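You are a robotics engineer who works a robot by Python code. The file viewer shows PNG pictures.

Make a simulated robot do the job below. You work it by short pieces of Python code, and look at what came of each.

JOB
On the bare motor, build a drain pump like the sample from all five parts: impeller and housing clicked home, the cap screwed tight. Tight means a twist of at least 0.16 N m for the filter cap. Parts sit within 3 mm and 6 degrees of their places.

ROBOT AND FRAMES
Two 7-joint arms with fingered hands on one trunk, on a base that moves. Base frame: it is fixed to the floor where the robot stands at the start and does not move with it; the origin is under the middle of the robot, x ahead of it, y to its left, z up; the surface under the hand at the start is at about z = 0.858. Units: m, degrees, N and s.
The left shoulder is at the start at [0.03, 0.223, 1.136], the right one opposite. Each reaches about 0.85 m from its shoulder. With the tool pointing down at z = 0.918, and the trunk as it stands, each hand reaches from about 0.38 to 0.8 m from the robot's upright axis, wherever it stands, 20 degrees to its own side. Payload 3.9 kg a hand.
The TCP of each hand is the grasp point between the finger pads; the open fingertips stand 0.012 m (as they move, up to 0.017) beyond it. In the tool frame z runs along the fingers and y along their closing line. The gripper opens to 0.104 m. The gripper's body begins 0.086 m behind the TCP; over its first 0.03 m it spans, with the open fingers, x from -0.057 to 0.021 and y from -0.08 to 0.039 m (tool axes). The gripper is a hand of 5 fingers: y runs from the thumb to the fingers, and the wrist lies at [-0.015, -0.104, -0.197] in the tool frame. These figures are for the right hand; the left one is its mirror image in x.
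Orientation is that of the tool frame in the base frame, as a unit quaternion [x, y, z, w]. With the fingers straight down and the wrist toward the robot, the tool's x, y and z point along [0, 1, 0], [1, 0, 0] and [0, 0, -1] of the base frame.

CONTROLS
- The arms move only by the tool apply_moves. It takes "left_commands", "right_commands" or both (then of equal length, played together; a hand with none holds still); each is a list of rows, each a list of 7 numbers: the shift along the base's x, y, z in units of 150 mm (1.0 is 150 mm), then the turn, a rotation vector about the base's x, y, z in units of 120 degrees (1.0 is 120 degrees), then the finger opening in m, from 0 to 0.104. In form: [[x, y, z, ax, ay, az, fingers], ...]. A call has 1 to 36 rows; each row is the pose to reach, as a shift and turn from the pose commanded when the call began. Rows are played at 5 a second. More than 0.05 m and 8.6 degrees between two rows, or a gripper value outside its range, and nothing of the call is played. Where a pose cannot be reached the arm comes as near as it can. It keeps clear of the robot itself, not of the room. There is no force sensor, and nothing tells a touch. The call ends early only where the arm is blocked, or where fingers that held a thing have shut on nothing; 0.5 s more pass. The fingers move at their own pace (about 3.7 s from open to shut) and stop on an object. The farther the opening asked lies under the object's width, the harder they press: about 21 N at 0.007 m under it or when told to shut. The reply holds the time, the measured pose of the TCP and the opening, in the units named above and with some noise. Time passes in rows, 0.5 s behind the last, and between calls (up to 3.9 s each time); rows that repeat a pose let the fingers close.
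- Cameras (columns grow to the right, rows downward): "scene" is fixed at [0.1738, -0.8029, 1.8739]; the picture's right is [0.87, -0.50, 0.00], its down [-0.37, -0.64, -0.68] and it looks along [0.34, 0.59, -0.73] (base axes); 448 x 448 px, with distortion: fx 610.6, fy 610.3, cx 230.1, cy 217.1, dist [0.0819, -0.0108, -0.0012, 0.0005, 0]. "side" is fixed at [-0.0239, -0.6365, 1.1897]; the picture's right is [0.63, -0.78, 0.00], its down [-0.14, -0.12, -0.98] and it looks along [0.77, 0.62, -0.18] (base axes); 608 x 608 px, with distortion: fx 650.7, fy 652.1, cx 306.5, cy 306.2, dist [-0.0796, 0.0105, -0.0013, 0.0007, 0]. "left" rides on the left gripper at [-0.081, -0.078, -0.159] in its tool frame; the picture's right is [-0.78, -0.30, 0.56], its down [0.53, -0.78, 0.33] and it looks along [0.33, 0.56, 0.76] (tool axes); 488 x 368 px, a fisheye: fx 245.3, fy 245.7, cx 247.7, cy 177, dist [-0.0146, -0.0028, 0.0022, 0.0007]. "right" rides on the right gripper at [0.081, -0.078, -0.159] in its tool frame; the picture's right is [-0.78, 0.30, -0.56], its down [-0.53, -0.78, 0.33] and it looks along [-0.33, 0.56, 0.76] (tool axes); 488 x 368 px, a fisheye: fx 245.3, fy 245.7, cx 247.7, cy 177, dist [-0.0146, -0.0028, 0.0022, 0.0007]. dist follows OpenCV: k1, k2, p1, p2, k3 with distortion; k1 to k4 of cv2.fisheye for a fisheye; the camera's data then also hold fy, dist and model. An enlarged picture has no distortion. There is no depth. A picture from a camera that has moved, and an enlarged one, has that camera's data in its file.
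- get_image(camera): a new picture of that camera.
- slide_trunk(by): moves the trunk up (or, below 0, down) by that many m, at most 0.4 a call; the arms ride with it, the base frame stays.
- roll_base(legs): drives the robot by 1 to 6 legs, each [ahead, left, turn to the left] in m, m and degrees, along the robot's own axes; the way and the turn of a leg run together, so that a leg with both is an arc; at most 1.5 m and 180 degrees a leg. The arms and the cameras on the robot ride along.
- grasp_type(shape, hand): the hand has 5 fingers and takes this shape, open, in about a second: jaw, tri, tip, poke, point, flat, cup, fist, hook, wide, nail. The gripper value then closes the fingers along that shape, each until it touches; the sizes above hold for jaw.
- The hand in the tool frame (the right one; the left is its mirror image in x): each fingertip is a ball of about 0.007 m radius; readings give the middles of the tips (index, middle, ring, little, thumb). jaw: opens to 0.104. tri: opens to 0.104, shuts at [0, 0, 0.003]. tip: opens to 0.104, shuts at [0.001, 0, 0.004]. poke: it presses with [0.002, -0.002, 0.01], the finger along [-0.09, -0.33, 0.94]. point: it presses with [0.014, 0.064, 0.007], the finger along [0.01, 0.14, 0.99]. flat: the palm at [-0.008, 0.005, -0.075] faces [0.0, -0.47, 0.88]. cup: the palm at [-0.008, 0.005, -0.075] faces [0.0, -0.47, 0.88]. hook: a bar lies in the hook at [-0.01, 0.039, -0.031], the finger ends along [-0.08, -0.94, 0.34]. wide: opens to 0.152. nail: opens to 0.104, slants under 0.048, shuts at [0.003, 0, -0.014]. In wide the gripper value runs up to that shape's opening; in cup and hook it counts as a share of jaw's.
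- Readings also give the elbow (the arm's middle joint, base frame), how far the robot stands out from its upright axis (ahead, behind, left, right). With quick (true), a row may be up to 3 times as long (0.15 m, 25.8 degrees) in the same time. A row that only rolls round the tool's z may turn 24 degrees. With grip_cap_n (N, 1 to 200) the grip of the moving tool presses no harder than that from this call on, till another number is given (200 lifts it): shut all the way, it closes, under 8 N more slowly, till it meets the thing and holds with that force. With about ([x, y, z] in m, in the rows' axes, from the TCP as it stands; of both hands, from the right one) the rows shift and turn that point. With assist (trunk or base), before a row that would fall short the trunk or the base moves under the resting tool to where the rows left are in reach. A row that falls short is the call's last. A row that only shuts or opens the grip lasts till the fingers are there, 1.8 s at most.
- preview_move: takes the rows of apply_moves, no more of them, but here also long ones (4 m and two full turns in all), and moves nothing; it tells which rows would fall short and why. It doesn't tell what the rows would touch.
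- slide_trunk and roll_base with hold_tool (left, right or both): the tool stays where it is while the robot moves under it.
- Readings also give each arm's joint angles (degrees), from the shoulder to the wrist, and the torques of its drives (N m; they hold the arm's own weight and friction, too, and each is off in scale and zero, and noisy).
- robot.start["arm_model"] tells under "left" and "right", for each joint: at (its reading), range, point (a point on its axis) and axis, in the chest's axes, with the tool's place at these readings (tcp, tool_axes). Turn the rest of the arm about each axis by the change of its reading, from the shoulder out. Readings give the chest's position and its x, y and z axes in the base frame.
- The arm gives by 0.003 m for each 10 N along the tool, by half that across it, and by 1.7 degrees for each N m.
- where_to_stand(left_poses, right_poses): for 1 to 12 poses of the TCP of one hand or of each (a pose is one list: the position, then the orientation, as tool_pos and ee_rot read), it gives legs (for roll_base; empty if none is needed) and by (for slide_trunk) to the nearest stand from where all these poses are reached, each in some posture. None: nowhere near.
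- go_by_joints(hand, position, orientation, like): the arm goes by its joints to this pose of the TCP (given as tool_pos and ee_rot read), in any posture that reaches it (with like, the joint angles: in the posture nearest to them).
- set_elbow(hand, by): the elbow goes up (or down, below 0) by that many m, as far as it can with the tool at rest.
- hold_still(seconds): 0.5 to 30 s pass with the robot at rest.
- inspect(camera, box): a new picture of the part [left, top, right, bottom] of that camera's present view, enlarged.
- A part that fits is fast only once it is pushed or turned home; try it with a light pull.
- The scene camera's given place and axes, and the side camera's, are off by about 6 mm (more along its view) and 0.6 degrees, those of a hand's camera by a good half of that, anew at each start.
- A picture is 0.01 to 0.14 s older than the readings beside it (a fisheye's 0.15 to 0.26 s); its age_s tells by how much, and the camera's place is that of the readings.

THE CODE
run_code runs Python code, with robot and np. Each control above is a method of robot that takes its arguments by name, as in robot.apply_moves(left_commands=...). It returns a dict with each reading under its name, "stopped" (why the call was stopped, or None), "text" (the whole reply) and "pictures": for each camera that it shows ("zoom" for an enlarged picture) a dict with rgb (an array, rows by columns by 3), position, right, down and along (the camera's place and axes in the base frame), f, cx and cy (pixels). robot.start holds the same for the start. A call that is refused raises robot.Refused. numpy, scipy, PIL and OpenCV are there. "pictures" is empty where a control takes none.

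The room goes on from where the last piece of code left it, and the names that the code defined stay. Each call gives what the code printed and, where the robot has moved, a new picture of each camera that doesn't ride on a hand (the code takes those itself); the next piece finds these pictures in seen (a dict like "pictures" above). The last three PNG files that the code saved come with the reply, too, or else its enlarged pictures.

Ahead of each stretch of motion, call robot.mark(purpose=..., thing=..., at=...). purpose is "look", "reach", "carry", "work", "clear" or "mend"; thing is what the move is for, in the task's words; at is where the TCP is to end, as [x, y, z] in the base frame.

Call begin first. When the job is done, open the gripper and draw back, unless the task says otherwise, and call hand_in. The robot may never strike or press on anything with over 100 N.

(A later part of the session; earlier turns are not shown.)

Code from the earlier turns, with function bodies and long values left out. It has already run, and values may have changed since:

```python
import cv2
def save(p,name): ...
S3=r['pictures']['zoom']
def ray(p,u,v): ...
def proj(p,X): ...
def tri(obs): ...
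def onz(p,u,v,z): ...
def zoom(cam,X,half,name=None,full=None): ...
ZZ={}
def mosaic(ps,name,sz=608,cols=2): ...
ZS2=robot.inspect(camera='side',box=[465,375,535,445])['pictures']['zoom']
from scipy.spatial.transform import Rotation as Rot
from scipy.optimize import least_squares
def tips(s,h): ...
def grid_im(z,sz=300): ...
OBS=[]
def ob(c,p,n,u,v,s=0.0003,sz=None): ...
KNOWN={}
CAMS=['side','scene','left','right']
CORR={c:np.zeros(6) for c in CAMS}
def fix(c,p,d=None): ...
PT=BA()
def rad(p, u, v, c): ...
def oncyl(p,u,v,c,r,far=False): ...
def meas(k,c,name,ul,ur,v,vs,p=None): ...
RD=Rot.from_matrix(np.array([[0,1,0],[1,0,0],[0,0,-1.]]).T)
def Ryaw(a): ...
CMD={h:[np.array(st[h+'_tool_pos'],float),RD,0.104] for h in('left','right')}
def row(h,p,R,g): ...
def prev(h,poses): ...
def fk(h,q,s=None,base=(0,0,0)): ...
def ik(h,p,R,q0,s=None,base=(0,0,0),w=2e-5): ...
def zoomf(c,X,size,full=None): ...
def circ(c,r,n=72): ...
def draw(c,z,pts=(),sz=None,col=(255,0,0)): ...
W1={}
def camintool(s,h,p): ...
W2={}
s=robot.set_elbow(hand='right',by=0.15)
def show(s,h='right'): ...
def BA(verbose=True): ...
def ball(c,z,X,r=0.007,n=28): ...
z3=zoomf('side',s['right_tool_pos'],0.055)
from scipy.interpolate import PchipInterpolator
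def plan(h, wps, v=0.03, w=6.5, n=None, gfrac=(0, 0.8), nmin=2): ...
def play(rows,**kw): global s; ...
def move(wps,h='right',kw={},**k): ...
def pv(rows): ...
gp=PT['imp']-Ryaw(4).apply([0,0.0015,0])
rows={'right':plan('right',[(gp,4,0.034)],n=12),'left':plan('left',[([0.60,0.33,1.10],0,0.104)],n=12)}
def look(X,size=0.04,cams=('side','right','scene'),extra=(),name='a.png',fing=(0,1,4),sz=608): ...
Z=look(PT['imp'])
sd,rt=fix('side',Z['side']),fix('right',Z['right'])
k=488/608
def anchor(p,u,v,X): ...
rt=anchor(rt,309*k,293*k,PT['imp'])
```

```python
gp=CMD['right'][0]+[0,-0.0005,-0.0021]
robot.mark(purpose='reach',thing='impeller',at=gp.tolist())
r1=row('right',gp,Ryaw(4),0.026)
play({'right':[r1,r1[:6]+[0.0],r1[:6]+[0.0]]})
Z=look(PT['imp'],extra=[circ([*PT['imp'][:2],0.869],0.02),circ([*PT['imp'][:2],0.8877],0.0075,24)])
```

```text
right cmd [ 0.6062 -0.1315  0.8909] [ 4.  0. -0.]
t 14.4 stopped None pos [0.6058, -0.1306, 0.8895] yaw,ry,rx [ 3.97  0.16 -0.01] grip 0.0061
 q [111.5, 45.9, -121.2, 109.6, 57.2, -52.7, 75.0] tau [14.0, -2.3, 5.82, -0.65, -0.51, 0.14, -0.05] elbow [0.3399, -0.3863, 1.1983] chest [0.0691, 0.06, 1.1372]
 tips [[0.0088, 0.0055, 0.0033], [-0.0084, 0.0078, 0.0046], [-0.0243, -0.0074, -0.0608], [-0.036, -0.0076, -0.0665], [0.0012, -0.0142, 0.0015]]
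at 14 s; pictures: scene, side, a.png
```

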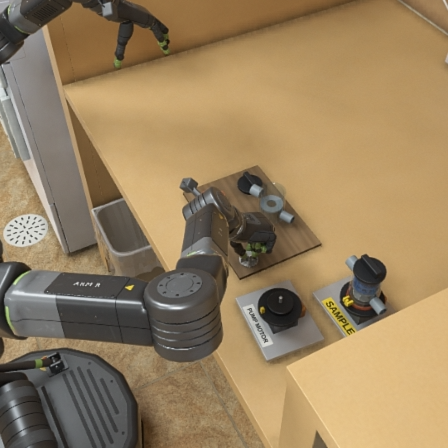

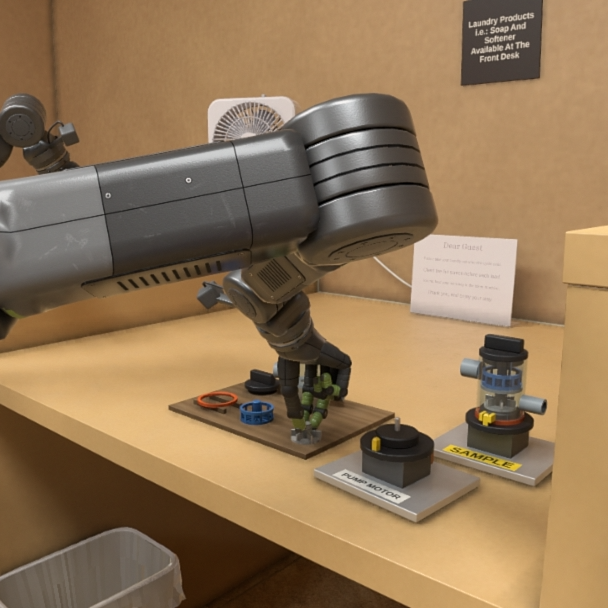

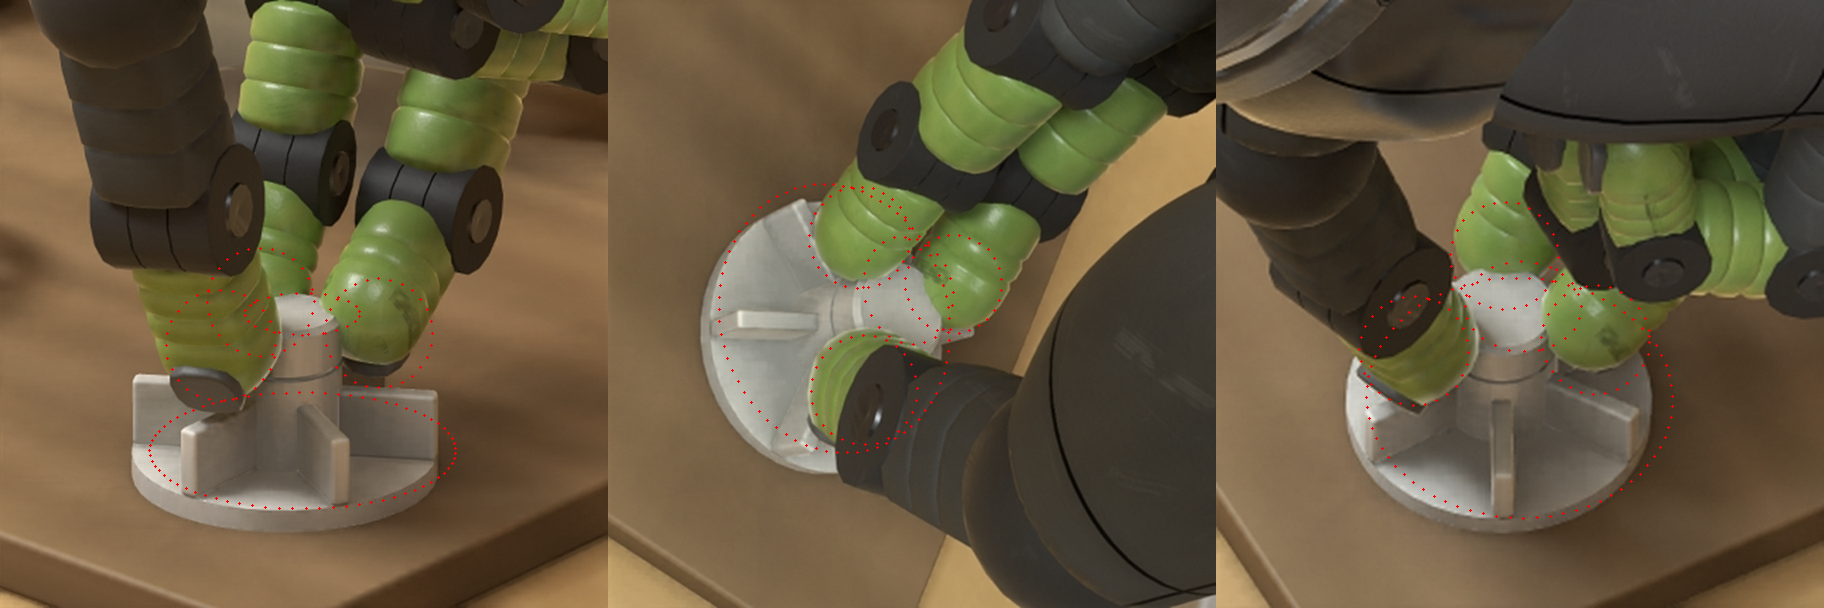

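```python
from scipy.ndimage import map_coordinates, gaussian_filter
def feat_pts(feats,pose,cam):
    # returns local points and local tangents
    R=Rot.from_rotvec([pose[3],pose[4],0]); cl=R.inv().apply(cam-pose[:3]); az=np.arctan2(cl[1],cl[0]); D=np.hypot(*cl[:2])
    P=[];T=[];I=[]
    for i,f in enumerate(feats):
        if f[0]=='c':
            _,r,h,w=f[:4]; half=np.arccos(min(r/D,1))
            a={'all':np.linspace(-np.pi,np.pi,90,endpoint=False),'near':np.linspace(-half,half,45),'far':np.linspace(half,2*np.pi-half,45)}[w]+az
            P.append(np.stack([r*np.cos(a),r*np.sin(a),h+0*a],1));T.append(np.stack([-np.sin(a),np.cos(a),0*a],1));I+=[i]*len(a)
        else:
            _,r,h0,h1=f[:4]; half=np.arccos(min(r/D,1))
            for sg in(1,-1):
                hs=np.linspace(h0,h1,f[4] if len(f)>4 else 12); a=az+sg*half
                P.append(np.stack([r*np.cos(a)+0*hs,r*np.sin(a)+0*hs,hs],1));T.append(np.tile([0,0,1.],(len(hs),1)));I+=[i]*len(hs)
    return np.vstack(P),np.vstack(T),np.array(I)
def world(pose,P): return Rot.from_rotvec([pose[3],pose[4],0]).apply(P)+pose[:3]
def edges(p,W,W2,rng_m,thr=2.0,mask=None):
    if '_g' not in p: p['_g']=gaussian_filter(np.sqrt(np.asarray(p['rgb'],float))*16,(1,1,0))
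    g=p['_g']; uv=proj(p,W); t=proj(p,W2)-uv; t/=np.linalg.norm(t,axis=1)[:,None]+1e-12; n=np.stack([-t[:,1],t[:,0]],1)
    ppm=p['f']/np.mean((W-p['position'])@p['along']); L=max(2.0,rng_m*ppm); ss=np.arange(-L-1,L+1.01,0.25)
    Q=uv[:,None]+ss[None,:,None]*n[:,None]
    V=np.stack([map_coordinates(g[...,c],[Q[...,1]-0.5,Q[...,0]-0.5],order=1,mode='nearest') for c in range(3)],-1)
    G=np.linalg.norm(V[:,8:]-V[:,:-8],axis=-1)/2; s2=ss[4:-4]
    j=np.argmax(G*np.exp(-0.5*(s2/(1.2*L))**2),1); ok=(G[np.arange(len(j)),j]>thr)&(j>0)&(j<len(s2)-1)
    H=g.shape[0]; ok&=(uv>3).all(1)&(uv[:,0]<g.shape[1]-3)&(uv[:,1]<H-3)
    E=uv+s2[j][:,None]*n
    # drop edges that touch green fingertips
    for off in(-3,3):
        q=E+off*n; c=np.stack([map_coordinates(np.asarray(p['rgb'],float)[...,k],[q[:,1],q[:,0]],order=0,mode='nearest') for k in range(3)],-1)
        ok&=~((c[:,1]>c[:,0]*1.02)&(c[:,1]>c[:,2]*1.4))
    if mask is not None:
        m=np.zeros(len(E),bool)
        for off in(-3,3):
            q=E+off*n; c=np.stack([map_coordinates(np.asarray(p['rgb'],float)[...,k],[q[:,1],q[:,0]],order=0,mode='nearest') for k in range(3)],-1); m|=mask(c)
        ok&=m
    return E,n,ok,ppm
def fitpart(pics,feats,pose,free=(0,1,2,3,4),rngs=(0.002,0.0012,0.0007,0.0005),mask=None,quiet=False):
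    pose=np.array(list(pose)+[0,0][:5-len(pose)],float); free=list(free)
    for rg in rngs:
        data=[]
        for p in pics:
            P,T,I=feat_pts(feats,pose,p['position']); E,n,ok,ppm=edges(p,world(pose,P),world(pose,P+1e-4*T),rg,mask=mask)
            data.append((p,P[ok],E[ok],n[ok],ppm,I[ok]))
        def res(x):
            q=pose.copy();q[free]=x
            return np.concatenate([np.sum((proj(p,world(q,P))-E)*n,1)/ppm*1000 for p,P,E,n,ppm,I in data if len(P)])
        r=least_squares(res,pose[free],x_scale=np.array([1e-3]*3+[.03]*2)[free],loss='cauchy',f_scale=max(0.12,rg*250)); pose[free]=r.x
    if not quiet: print('fit',np.round(pose[:3],5).tolist(),'tilt',np.round(np.degrees(pose[3:]),2),'n',[len(d[1]) for d in data],'med res %.2f'%np.median(np.abs(r.fun)))
    return pose
def overlay(pics,items,name='a.png',sz=608):
    ims=[]
    for p in pics:
        k=sz/p['rgb'].shape[0]; im=cv2.resize(np.asarray(p['rgb']).astype(np.uint8),(sz,sz),interpolation=cv2.INTER_CUBIC)
        for (feats,pose),col in zip(items,[(255,0,0),(0,255,255),(255,0,255)]):
            pose=np.array(list(pose)+[0,0][:5-len(pose)],float)
            P,_,_=feat_pts(feats,pose,p['position'])
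            for u,v in proj(p,world(pose,P))*k:
                if 0<=u<sz and 0<=v<sz: cv2.circle(im,(int(u),int(v)),1,col,-1)
        ims.append(im)
    mosaic(ims,name,sz,len(ims))
# motor: origin at flange top centre
MOT=[('s',0.003,0.015,0.026),('c',0.042,-0.0008,'near'),('c',0.042,-0.0073,'near'),('c',0.0249,0.011,'near'),('c',0.0235,0.0125,'near'),('s',0.042,-0.0065,-0.0015),('c',0.0415,-0.0002,'far')]
mp=[fix(c,ZZ[c,'shaft']) for c in('side','scene')]
M0=fitpart(mp,MOT,[0.5798,-0.2828,0.9098],free=(0,1,2),rngs=(0.0008,0.0005,0.0004))
fitpart(mp,MOT,M0,rngs=(0.0005,0.0004))
overlay(mp,[(MOT,M0)],'a.png')
IMP=[('c',0.02,0.0,'near'),('c',0.02,0.003,'all'),('s',0.0075,0.013,0.020,6),('c',0.0075,0.016,'near')]
white=lambda c:(c.min(1)>70)&(c[:,2]>0.75*c[:,0])
ip=[fix(c,Z[c]) for c in('side','right','scene')]
I0=fitpart(ip,IMP,[0.6040,-0.1305,0.8662],mask=white)
overlay(ip,[(IMP,I0)],'b.png')
```

```text
fit [0.57993, -0.28263, 0.91003] tilt [0. 0.] n [229, 266] med res 0.12
fit [0.57995, -0.28263, 0.91004] tilt [ 0.01 -0.09] n [229, 266] med res 0.13
fit [0.60435, -0.13075, 0.8672] tilt [-0.76 -1.27] n [68, 104, 79] med res 0.09
at 14 s; pictures: a.png, b.png
```

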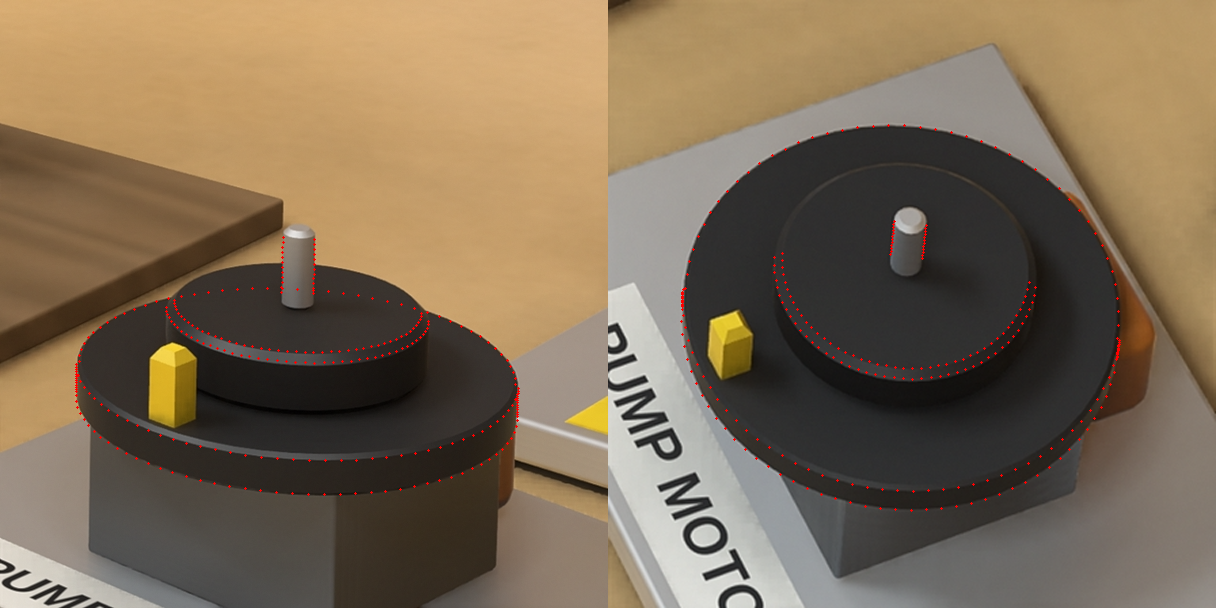

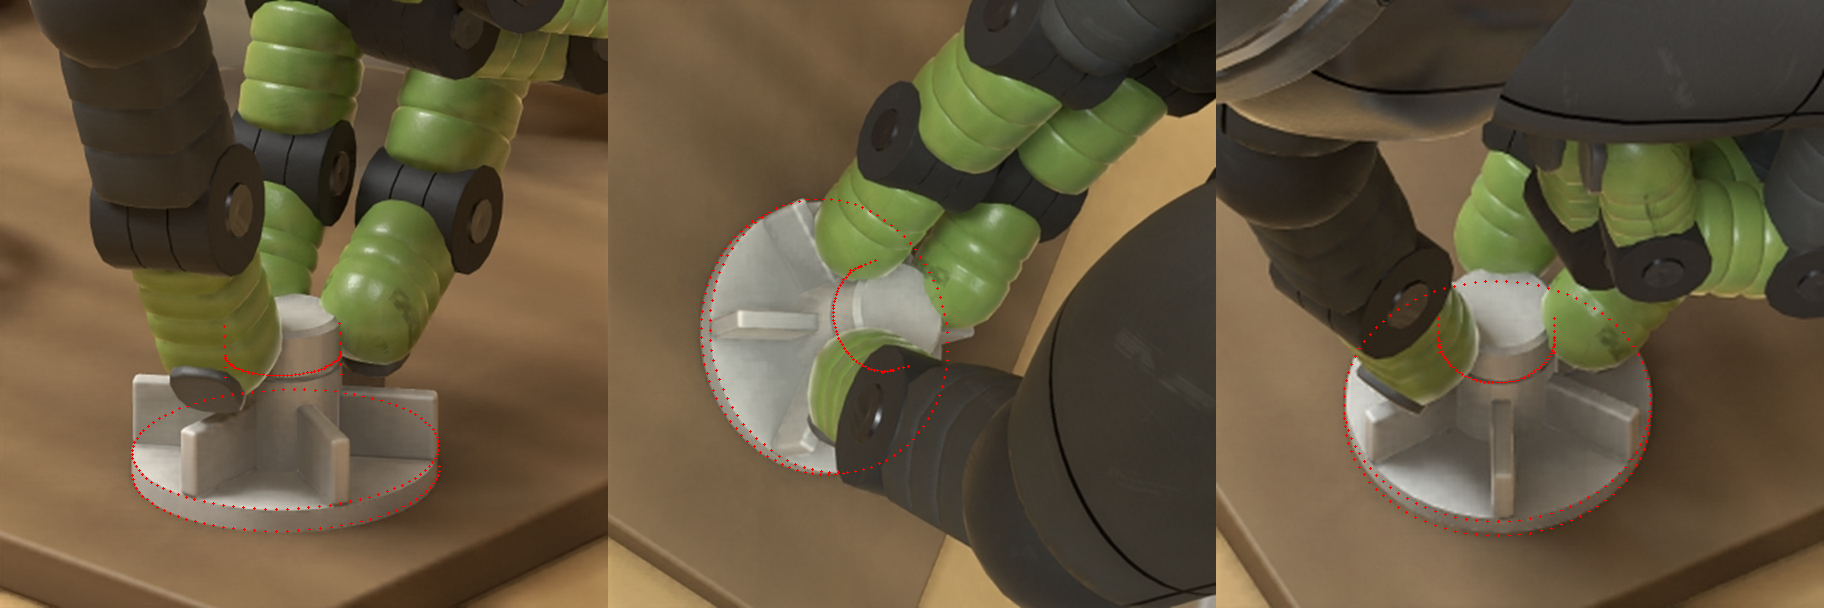

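```python
off=I0[:3]-CMD['right'][0]
tg=np.array([M0[0],M0[1],0.9425])-off
p0=CMD['right'][0]
rows={'right':plan('right',[(p0+[0,-0.004,0.04],4,None),((p0+tg)/2*[1,1,0]+[0,-0.005,0.974],4,None),(tg+[0.002,0.012,0.007],4,None),(tg,4,None)],v=0.024)}
if pv(rows):
    robot.mark(purpose='carry',thing='impeller',at=(tg-[0,0,0.0195]).tolist())
    play(rows)
def shots(X,size,cams=('side','right','scene')):
    return {c:fix(c,zoomf(c,X,size)) for c in cams}
def reg(p,feats,pose,rngs=(0.002,0.001,0.0006),mask=None):
    # shift a hand picture (across its view) so that a known part fits
    pose=np.array(pose,float); q=dict(p); d=pose[:3]-p['position']; d/=np.linalg.norm(d); e1=np.cross(d,[0,0,1]);e1/=np.linalg.norm(e1);e2=np.cross(d,e1); x=np.zeros(3)
    for rg in rngs:
        q['position']=p['position']+x[0]*e1+x[1]*e2+x[2]*d
        P,T,I=feat_pts(feats,pose,q['position']); E,n,ok,ppm=edges(q,world(pose,P),world(pose,P+1e-4*T),rg,mask=mask)
        def res(x):
            q['position']=p['position']+x[0]*e1+x[1]*e2+x[2]*d
            return np.concatenate([np.sum((proj(q,world(pose,P[ok]))-E[ok])*n[ok],1)/ppm*1000,[x[2]*200]*3])
        r=least_squares(res,x,x_scale=1e-3,loss='cauchy',f_scale=max(0.12,rg*250)); x=r.x
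    q['position']=p['position']+x[0]*e1+x[1]*e2+x[2]*d; print('reg',np.round(x*1000,2),ok.sum(),'med %.2f'%np.median(np.abs(r.fun))); return q
Z=shots([M0[0],M0[1],0.935],0.05)
Z['right']=reg(Z['right'],MOT,M0)
I1=fitpart(list(Z.values()),IMP,[*(CMD['right'][0]+off),*I0[3:]],mask=white)
overlay(list(Z.values()),[(IMP,I1),(MOT,M0)])
```

```text
['every row is in reach']
right cmd [ 0.5817 -0.2834  0.9662] [ 4.  0. -0.]
t 17.6 stopped None pos [0.5824, -0.2835, 0.9649] yaw,ry,rx [3.97 0.25 0.07] grip 0.0062
 q [125.1, 70.4, -122.2, 109.4, 75.6, -54.1, 40.3] tau [11.04, -5.71, 6.73, -0.21, -0.44, 0.5, -0.05] elbow [0.2233, -0.4686, 1.1893] chest [0.0684, 0.0592, 1.1384]
 tips [[0.0085, 0.0047, 0.0033], [-0.0088, 0.0075, 0.0035], [-0.0251, -0.0046, -0.066], [-0.0368, -0.0056, -0.0698], [0.0011, -0.0136, 0.003]]
reg [-1.33 -0.51 -3.03] 224 med 0.09
fit [0.58233, -0.28362, 0.94114] tilt [-3.88 -5.93] n [89, 84, 83] med res 0.10
at 18 s; pictures: scene, side, a.png
```

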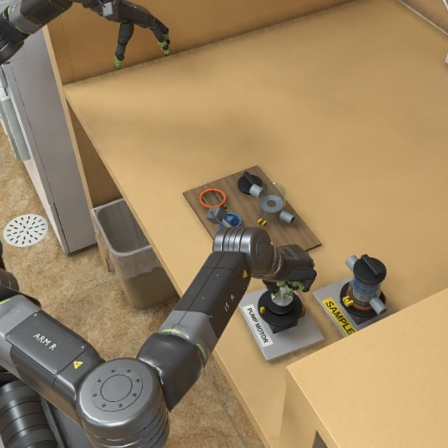

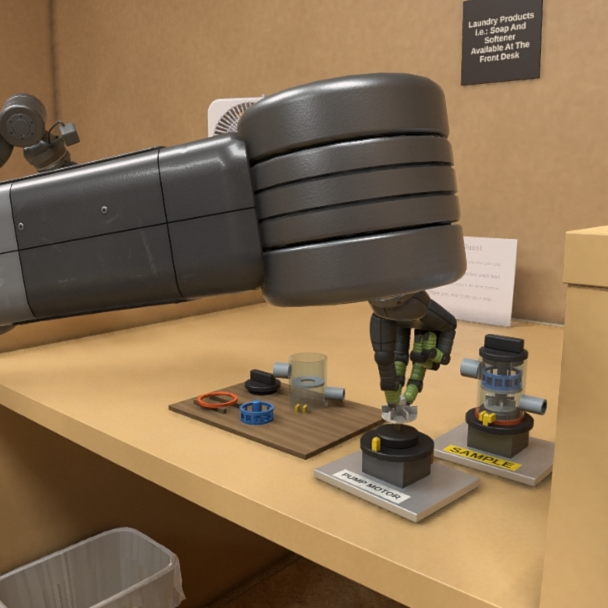

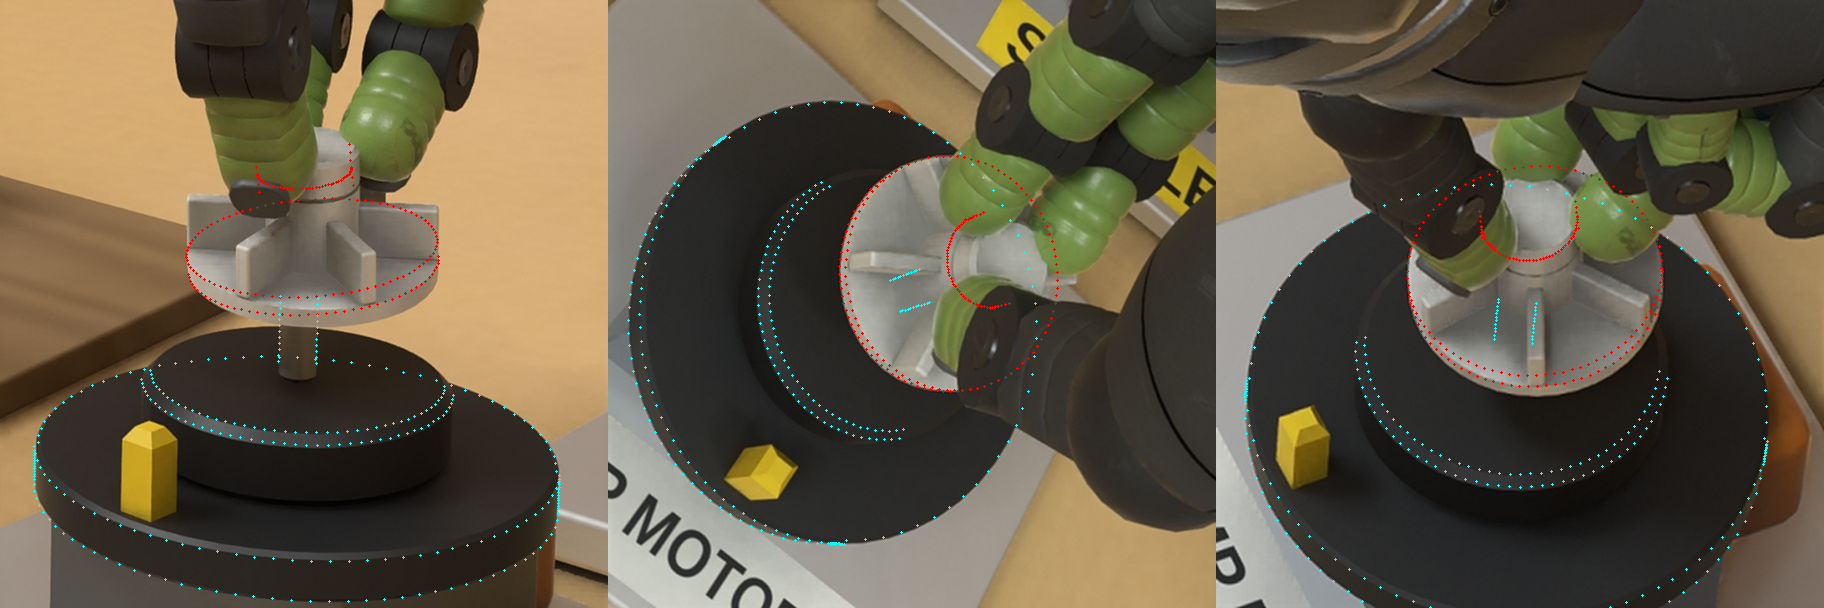

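```python
def score(pics,feats,pose,mask=None):
    sc=0
    for p in pics:
        P,T,I=feat_pts(feats,pose,p['position']); W=world(pose,P); E,n,ok,ppm=edges(p,W,world(pose,P+1e-4*T),0.0006,mask=mask)
        d=np.sum((proj(p,W)-E)*n,1)/ppm*1000; sc+=np.sum(np.exp(-0.5*(d[ok]/0.2)**2))
    return sc
def mfit(pics,feats,pose,mask=None,n=14,sp=0.0012,st_=1.0,free=(0,1,2,3,4)):
    rng=np.random.default_rng(0); pose=np.array(list(pose)+[0,0][:5-len(pose)],float); out=[]
    for i in range(n):
        q=pose.copy(); d=np.concatenate([rng.normal(0,sp,3),np.radians(rng.normal(0,st_,2))])*(i>0); q[list(free)]+=d[list(free)]
        try:
            q=fitpart(pics,feats,q,free=[f for f in free if f<3],rngs=(0.0015,0.001),mask=mask,quiet=True)
            q=fitpart(pics,feats,q,free=free,rngs=(0.001,0.0006,0.0005),mask=mask,quiet=True); out.append((score(pics,feats,q,mask),q))
        except Exception as e: pass
    out.sort(key=lambda a:-a[0])
    for sc,q in out[:3]: print(' score %.0f'%sc,np.round(q[:3],5).tolist(),'tilt',np.round(np.degrees(q[3:]),2),'to motor mm',np.round((q[:3]-M0[:3])*1000,2))
    return out[0][1]
I1=mfit(list(Z.values()),IMP,[0.5815,-0.2843,0.9405,0,0],mask=white)
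I1b=mfit([Z['side'],Z['scene']],IMP,I1,mask=white,n=4)
overlay(list(Z.values()),[(IMP,I1),(MOT,M0)])
```

```text
score 246 [0.58243, -0.28344, 0.94008] tilt [ 2.2  -6.19] to motor mm [ 2.5  -0.82 30.04]
 score 244 [0.58244, -0.28347, 0.94002] tilt [ 1.98 -6.09] to motor mm [ 2.51 -0.84 29.99]
 score 243 [0.58244, -0.28347, 0.94001] tilt [ 1.94 -6.07] to motor mm [ 2.51 -0.85 29.98]
 score 176 [0.58237, -0.28362, 0.94023] tilt [ 1.86 -6.61] to motor mm [ 2.44 -0.99 30.19]
 score 174 [0.58236, -0.28361, 0.94019] tilt [ 1.87 -6.48] to motor mm [ 2.43 -0.98 30.16]
 score 172 [0.58236, -0.28364, 0.94023] tilt [ 1.83 -6.61] to motor mm [ 2.43 -1.01 30.2 ]
at 18 s; pictures: a.png
```

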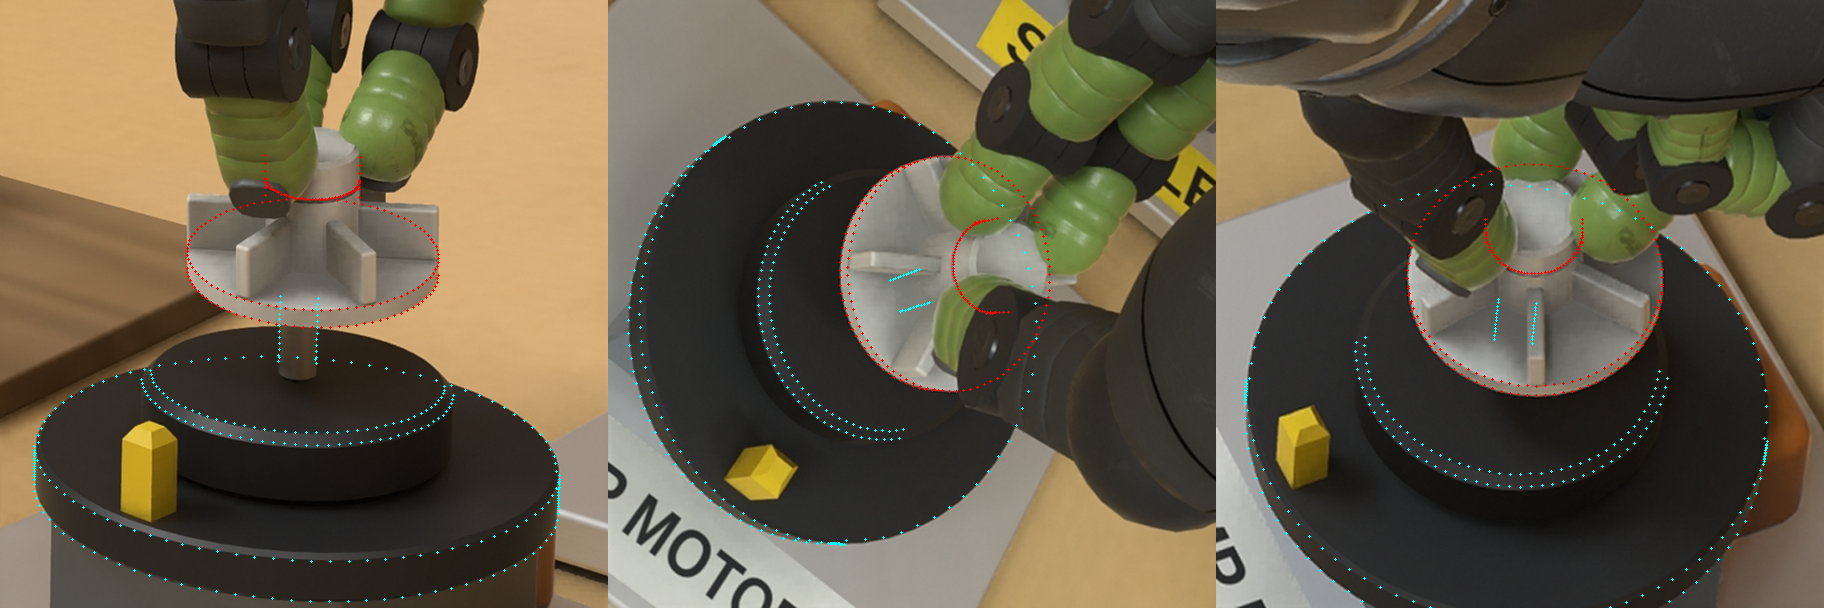

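```python
def align(pose,target,frac=1.0,dyaw=0):
    dR=Rot.from_euler('z',dyaw,degrees=True)*Rot.from_rotvec([-pose[3]*frac,-pose[4]*frac,0])
    p,R,_=CMD['right']; return np.array(target)+dR.apply(p-pose[:3]),dR*R
p,R=align(I1,[M0[0],M0[1],0.9392])
robot.mark(purpose='carry',thing='impeller',at=(p-[0,0,0.016]).tolist())
move([(p,R,None)],n=3)
Z=shots([M0[0],M0[1],0.935],0.05)
Z['right']=reg(Z['right'],MOT,M0)
I2=mfit(list(Z.values()),IMP,[M0[0],M0[1],0.9392,0,0],mask=white,n=8)
overlay(list(Z.values()),[(IMP,I2),(MOT,M0)])
```

```text
right cmd [ 0.5821 -0.2816  0.9652] [ 4.12  6.19 -2.21]
t 18.8 stopped None pos [0.5809, -0.2828, 0.9648] yaw,ry,rx [ 4.11  6.16 -2.41] grip 0.0072
 q [124.9, 65.9, -121.7, 105.3, 81.2, -59.3, 37.3] tau [11.57, -5.8, 6.82, -1.36, -0.33, 0.41, -0.03] elbow [0.2409, -0.4578, 1.2052] chest [0.0685, 0.0592, 1.1384]
 tips [[0.0081, 0.0056, 0.0028], [-0.0088, 0.0075, 0.0035], [-0.0251, -0.0046, -0.066], [-0.0368, -0.0056, -0.0698], [0.001, -0.0146, 0.0017]]
reg [-0.19  0.81 -2.88] 209 med 0.09
 score 254 [0.57894, -0.28279, 0.93993] tilt [-1.22  1.21] to motor mm [-1.   -0.16 29.9 ]
 score 254 [0.57894, -0.28279, 0.93993] tilt [-1.24  1.21] to motor mm [-1.   -0.16 29.9 ]
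 score 254 [0.57894, -0.28279, 0.93994] tilt [-1.22  1.19] to motor mm [-0.99 -0.16 29.9 ]
at 19 s; pictures: scene, side, a.png
```

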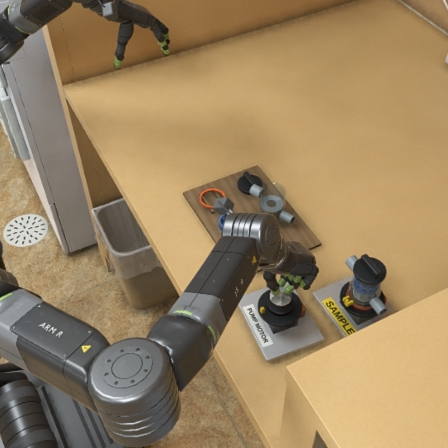

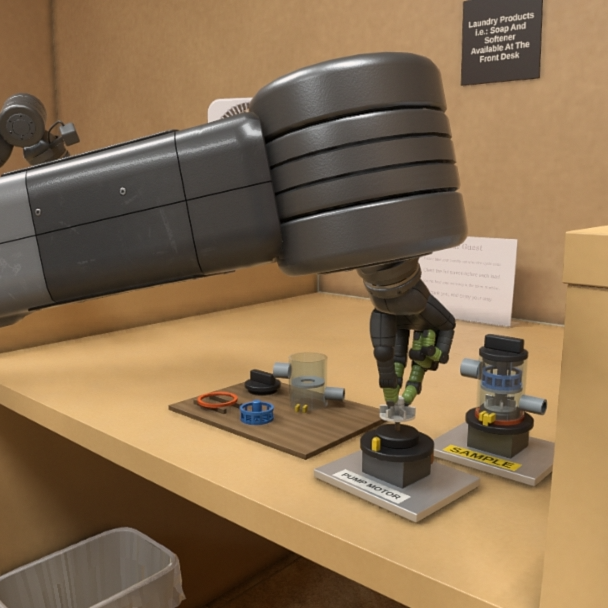

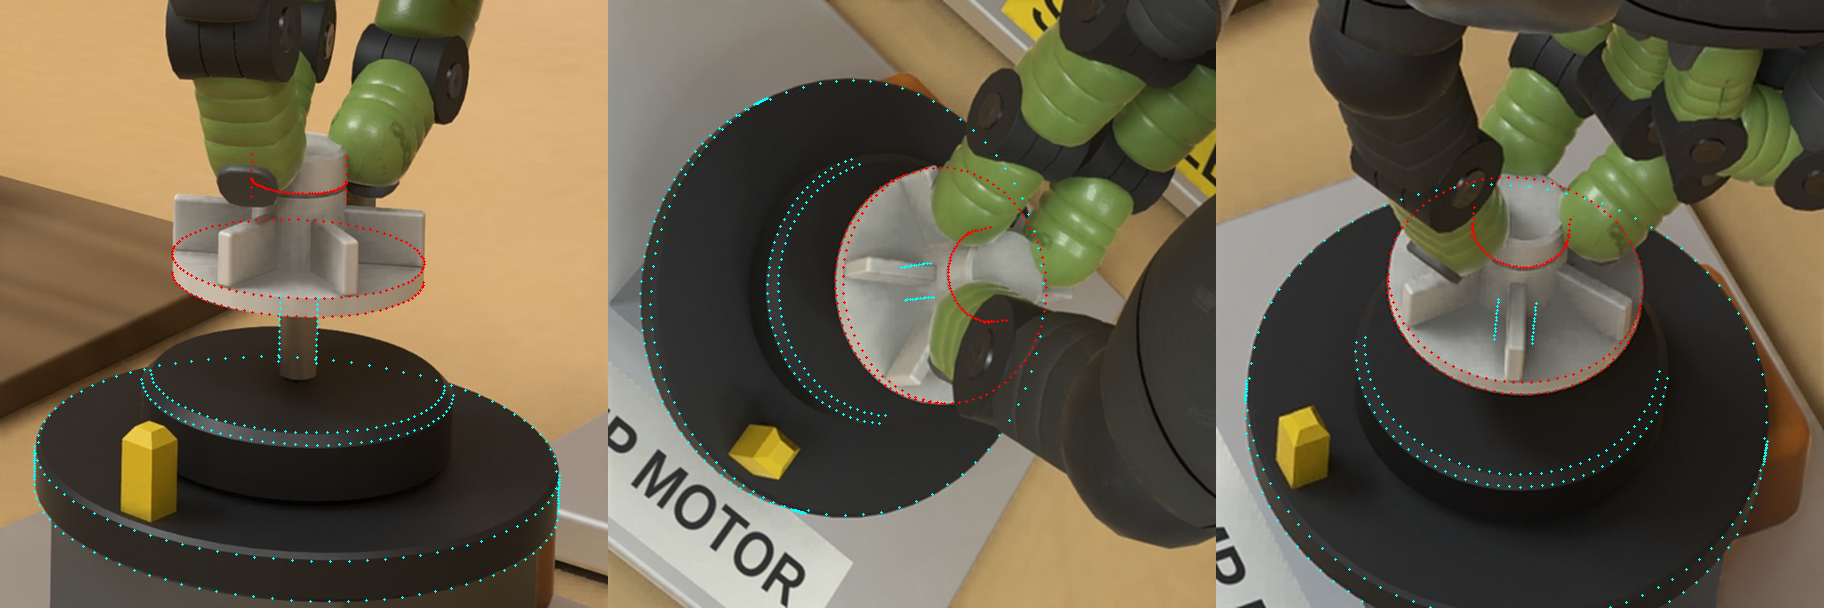

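```python
p,R=align(I2,[M0[0]-0.0001,M0[1],0.9388],frac=0.7)
robot.mark(purpose='carry',thing='impeller',at=(p-[0,0,0.011]).tolist())
play({'right':[row('right',p-[0,0,d],R,0) for d in(0,0.001,0.003,0.006,0.009,0.011)]})
Z=shots([M0[0],M0[1],0.93],0.05)
Z['right']=reg(Z['right'],MOT,M0)
I3=mfit(list(Z.values()),IMP,[M0[0],M0[1],0.9285,0,0],mask=white,n=8)
overlay(list(Z.values()),[(IMP,I3),(MOT,M0)])
```

```text
right cmd [ 0.5826 -0.2818  0.9531] [ 4.09  5.34 -1.35]
t 20.5 stopped None pos [0.5828, -0.2823, 0.9546] yaw,ry,rx [ 4.12  5.38 -1.41] grip 0.0073
 q [123.4, 66.8, -121.9, 106.0, 79.4, -57.0, 38.3] tau [10.89, -6.0, 6.69, -0.85, -0.4, 0.53, -0.01] elbow [0.2401, -0.4584, 1.1979] chest [0.0685, 0.0592, 1.1384]
 tips [[0.0094, 0.0061, 0.0039], [-0.0088, 0.0075, 0.0035], [-0.0251, -0.0046, -0.066], [-0.0368, -0.0056, -0.0698], [0.0011, -0.0127, 0.0013]]
reg [-1.2  -0.27 -2.41] 217 med 0.07
 score 260 [0.57992, -0.28251, 0.92927] tilt [-1.14  0.22] to motor mm [-0.01  0.11 19.24]
 score 260 [0.57992, -0.28252, 0.92925] tilt [-1.19  0.28] to motor mm [-0.01  0.11 19.21]
 score 259 [0.57992, -0.28252, 0.92925] tilt [-1.19  0.26] to motor mm [-0.01  0.11 19.22]
at 21 s; pictures: scene, side, a.png
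```

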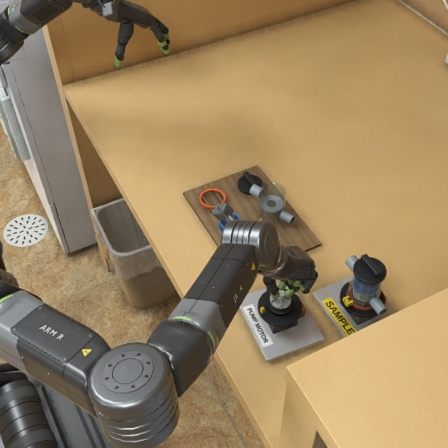

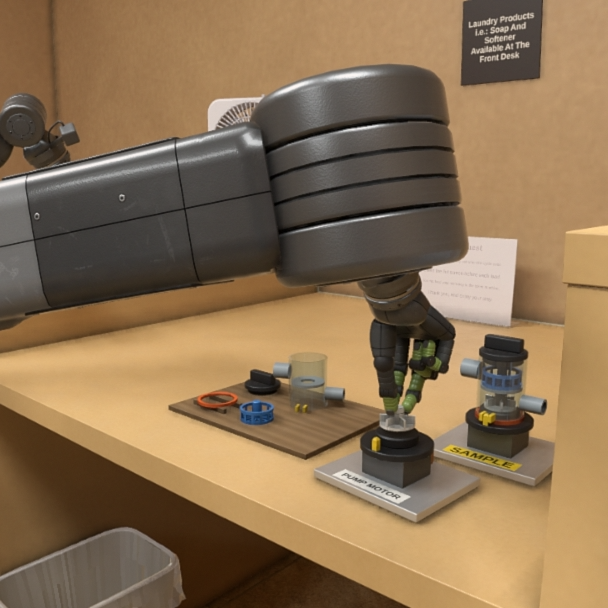

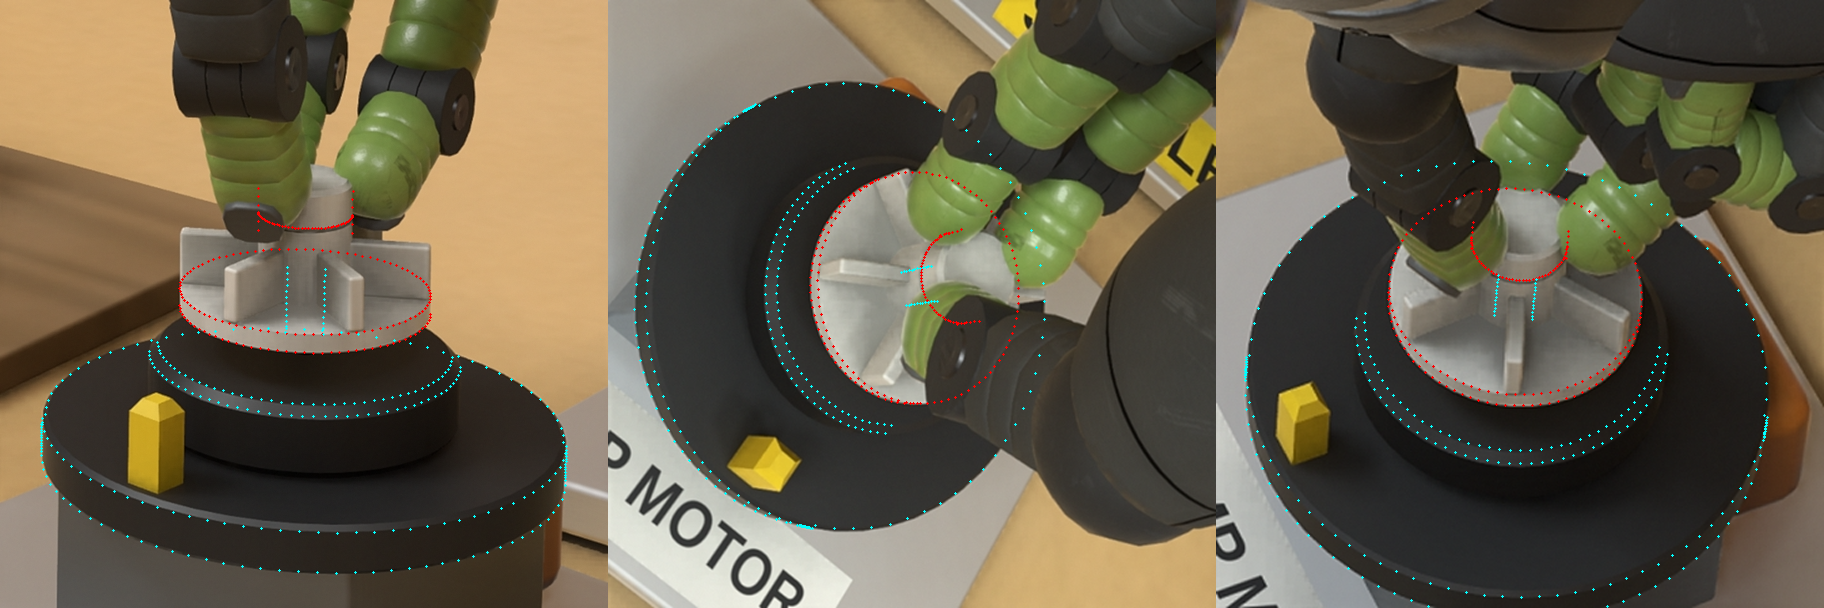

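```python
p,R,_=CMD['right']
def wrench(s,s0):
    P,M,pts,ax=fk('right',s['right_joint angles'],s)
    J=np.array([np.concatenate([np.cross(a,P-q),a]) for q,a in zip(pts,ax)])
    dt=np.array(s['right_joint torques'])-np.array(s0['right_joint torques']); W=1/np.array([.5,.5,.4,.4,.08,.08,.05])
    F=np.linalg.lstsq(J[:,:3]*W[:,None],dt*W,rcond=None)[0]
    print('dtau',np.round(dt,2),'force by hand',np.round(F,1))
sref=s
robot.mark(purpose='work',thing='impeller',at=(p-[0,0,0.012]).tolist())
play({'right':[row('right',p-[0,0,d],R,0) for d in(0.002,0.005,0.008,0.010,0.012)]})
wrench(s,sref)
Z=shots([M0[0],M0[1],0.93],0.05)
Z['right']=reg(Z['right'],MOT,M0)
I4=mfit(list(Z.values()),IMP,[M0[0],M0[1],0.924,0,0],mask=white,n=8)
overlay(list(Z.values()),[(IMP,I4),(MOT,M0)])
SM=mfit([fix('side',ZS2),fix('scene',S3)],MOT[1:3]+MOT[5:],[0.7249,-0.344,0.910],free=(0,1,2),n=5)
mfit([fix('side',ZS2)],IMP,[SM[0],SM[1],0.9235],free=(2,),n=5)
```

```text
right cmd [ 0.5826 -0.2818  0.9411] [ 4.09  5.34 -1.35]
t 21.9 stopped None pos [0.584, -0.2812, 0.9484] yaw,ry,rx [ 4.12  4.9  -1.39] grip 0.0058
 q [122.3, 66.7, -121.8, 105.9, 78.4, -55.9, 38.8] tau [6.53, -5.2, 3.16, -0.13, 0.09, 0.02, -0.09] elbow [0.2415, -0.4568, 1.1937] chest [0.0663, 0.0598, 1.1383]
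 tips [[0.0087, 0.0029, 0.0033], [-0.0093, 0.0073, 0.0025], [-0.0251, -0.0046, -0.066], [-0.0368, -0.0056, -0.0698], [-0.0002, -0.0131, 0.0014]]
dtau [-4.36  0.8  -3.53  0.72  0.49 -0.51 -0.08] force by hand [ 0.   0.8 -9.2]
reg [-1.32  0.25 -3.67] 215 med 0.09
 score 267 [0.57981, -0.28272, 0.92307] tilt [-0.16  0.31] to motor mm [-0.12 -0.09 13.04]
 score 266 [0.5798, -0.28273, 0.92306] tilt [-0.23  0.35] to motor mm [-0.13 -0.1  13.03]
 score 265 [0.57981, -0.28272, 0.92306] tilt [-0.19  0.33] to motor mm [-0.12 -0.09 13.03]
 score 212 [0.72623, -0.34389, 0.91044] tilt [0. 0.] to motor mm [146.3  -61.26   0.4 ]
 score 211 [0.72623, -0.34389, 0.91044] tilt [0. 0.] to motor mm [146.3  -61.26   0.4 ]
 score 211 [0.72622, -0.34389, 0.91044] tilt [0. 0.] to motor mm [146.29 -61.27   0.41]
 score 125 [0.72623, -0.34389, 0.92341] tilt [0. 0.] to motor mm [146.3  -61.26  13.37]
 score 125 [0.72623, -0.34389, 0.92341] tilt [0. 0.] to motor mm [146.3  -61.26  13.37]
 score 125 [0.72623, -0.34389, 0.92341] tilt [0. 0.] to motor mm [146.3  -61.26  13.37]
at 22 s; pictures: scene, side, a.png
```

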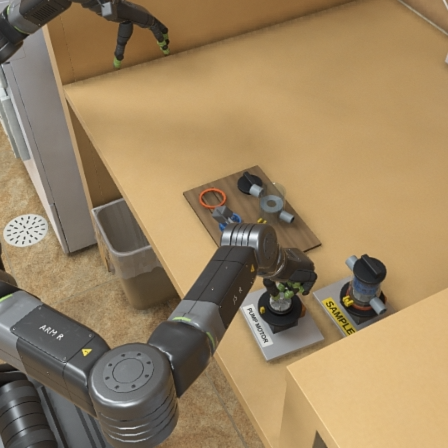

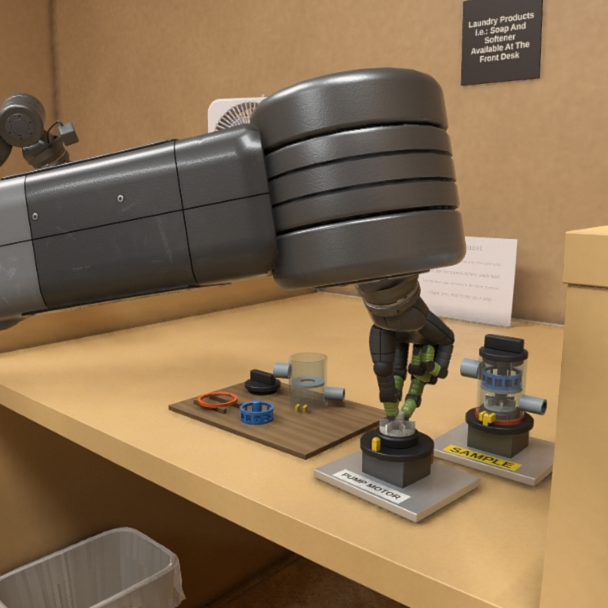

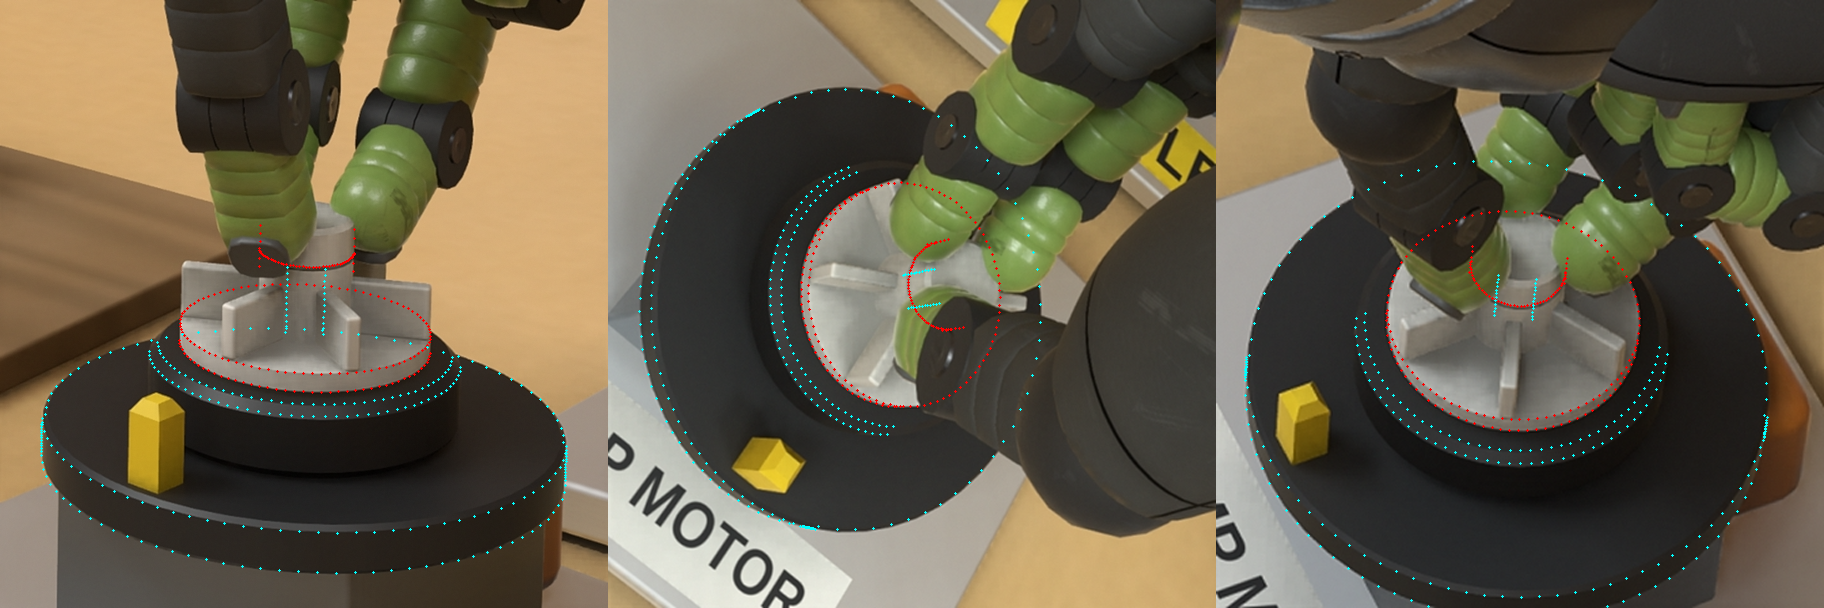

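```python
p,R,_=CMD['right']
robot.mark(purpose='work',thing='impeller',at=(p+[0,0,0.0085]).tolist())
play({'right':[row('right',p+[0,0,d],R,0) for d in(0.003,0.006,0.0085)]})
wrench(s,sref)
Z=shots([M0[0],M0[1],0.93],0.05)
Z['right']=reg(Z['right'],MOT,M0)
I5=mfit(list(Z.values()),IMP,[M0[0],M0[1],0.924,0,0],mask=white,n=8)
mfit([Z['side'],Z['scene']],MOT[1:],M0,n=2,free=(0,1,2))
overlay(list(Z.values()),[(IMP,I5),(MOT,M0)])
```

```text
right cmd [ 0.5826 -0.2818  0.9496] [ 4.09  5.34 -1.35]
t 23.0 stopped None pos [0.5822, -0.282, 0.9506] yaw,ry,rx [ 4.04  5.31 -1.32] grip 0.0047
 q [122.4, 66.7, -121.6, 105.9, 79.0, -56.6, 38.5] tau [12.03, -5.07, 7.12, -1.35, -0.71, 0.84, -0.07] elbow [0.2415, -0.4568, 1.1937] chest [0.0688, 0.0582, 1.1375]
 tips [[0.0084, 0.0033, 0.0032], [-0.0092, 0.0065, 0.0037], [-0.0251, -0.0046, -0.066], [-0.0368, -0.0056, -0.0698], [-0.0002, -0.0132, 0.0017]]
dtau [ 1.14  0.93  0.43 -0.5  -0.31  0.31 -0.06] force by hand [ 1.7 -0.6  1.1]
reg [-0.92 -0.02 -3.24] 211 med 0.08
 score 264 [0.57982, -0.28274, 0.92298] tilt [-0.48  0.54] to motor mm [-0.12 -0.12 12.95]
 score 263 [0.57982, -0.28274, 0.92299] tilt [-0.45  0.52] to motor mm [-0.12 -0.12 12.96]
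 score 263 [0.57982, -0.28274, 0.92298] tilt [-0.46  0.54] to motor mm [-0.11 -0.11 12.95]
 score 281 [0.57996, -0.28267, 0.91001] tilt [0. 0.] to motor mm [ 0.02 -0.05 -0.03]
 score 169 [0.58017, -0.28239, 0.91188] tilt [0. 0.] to motor mm [0.24 0.24 1.85]
at 23 s; pictures: scene, side, a.png
```

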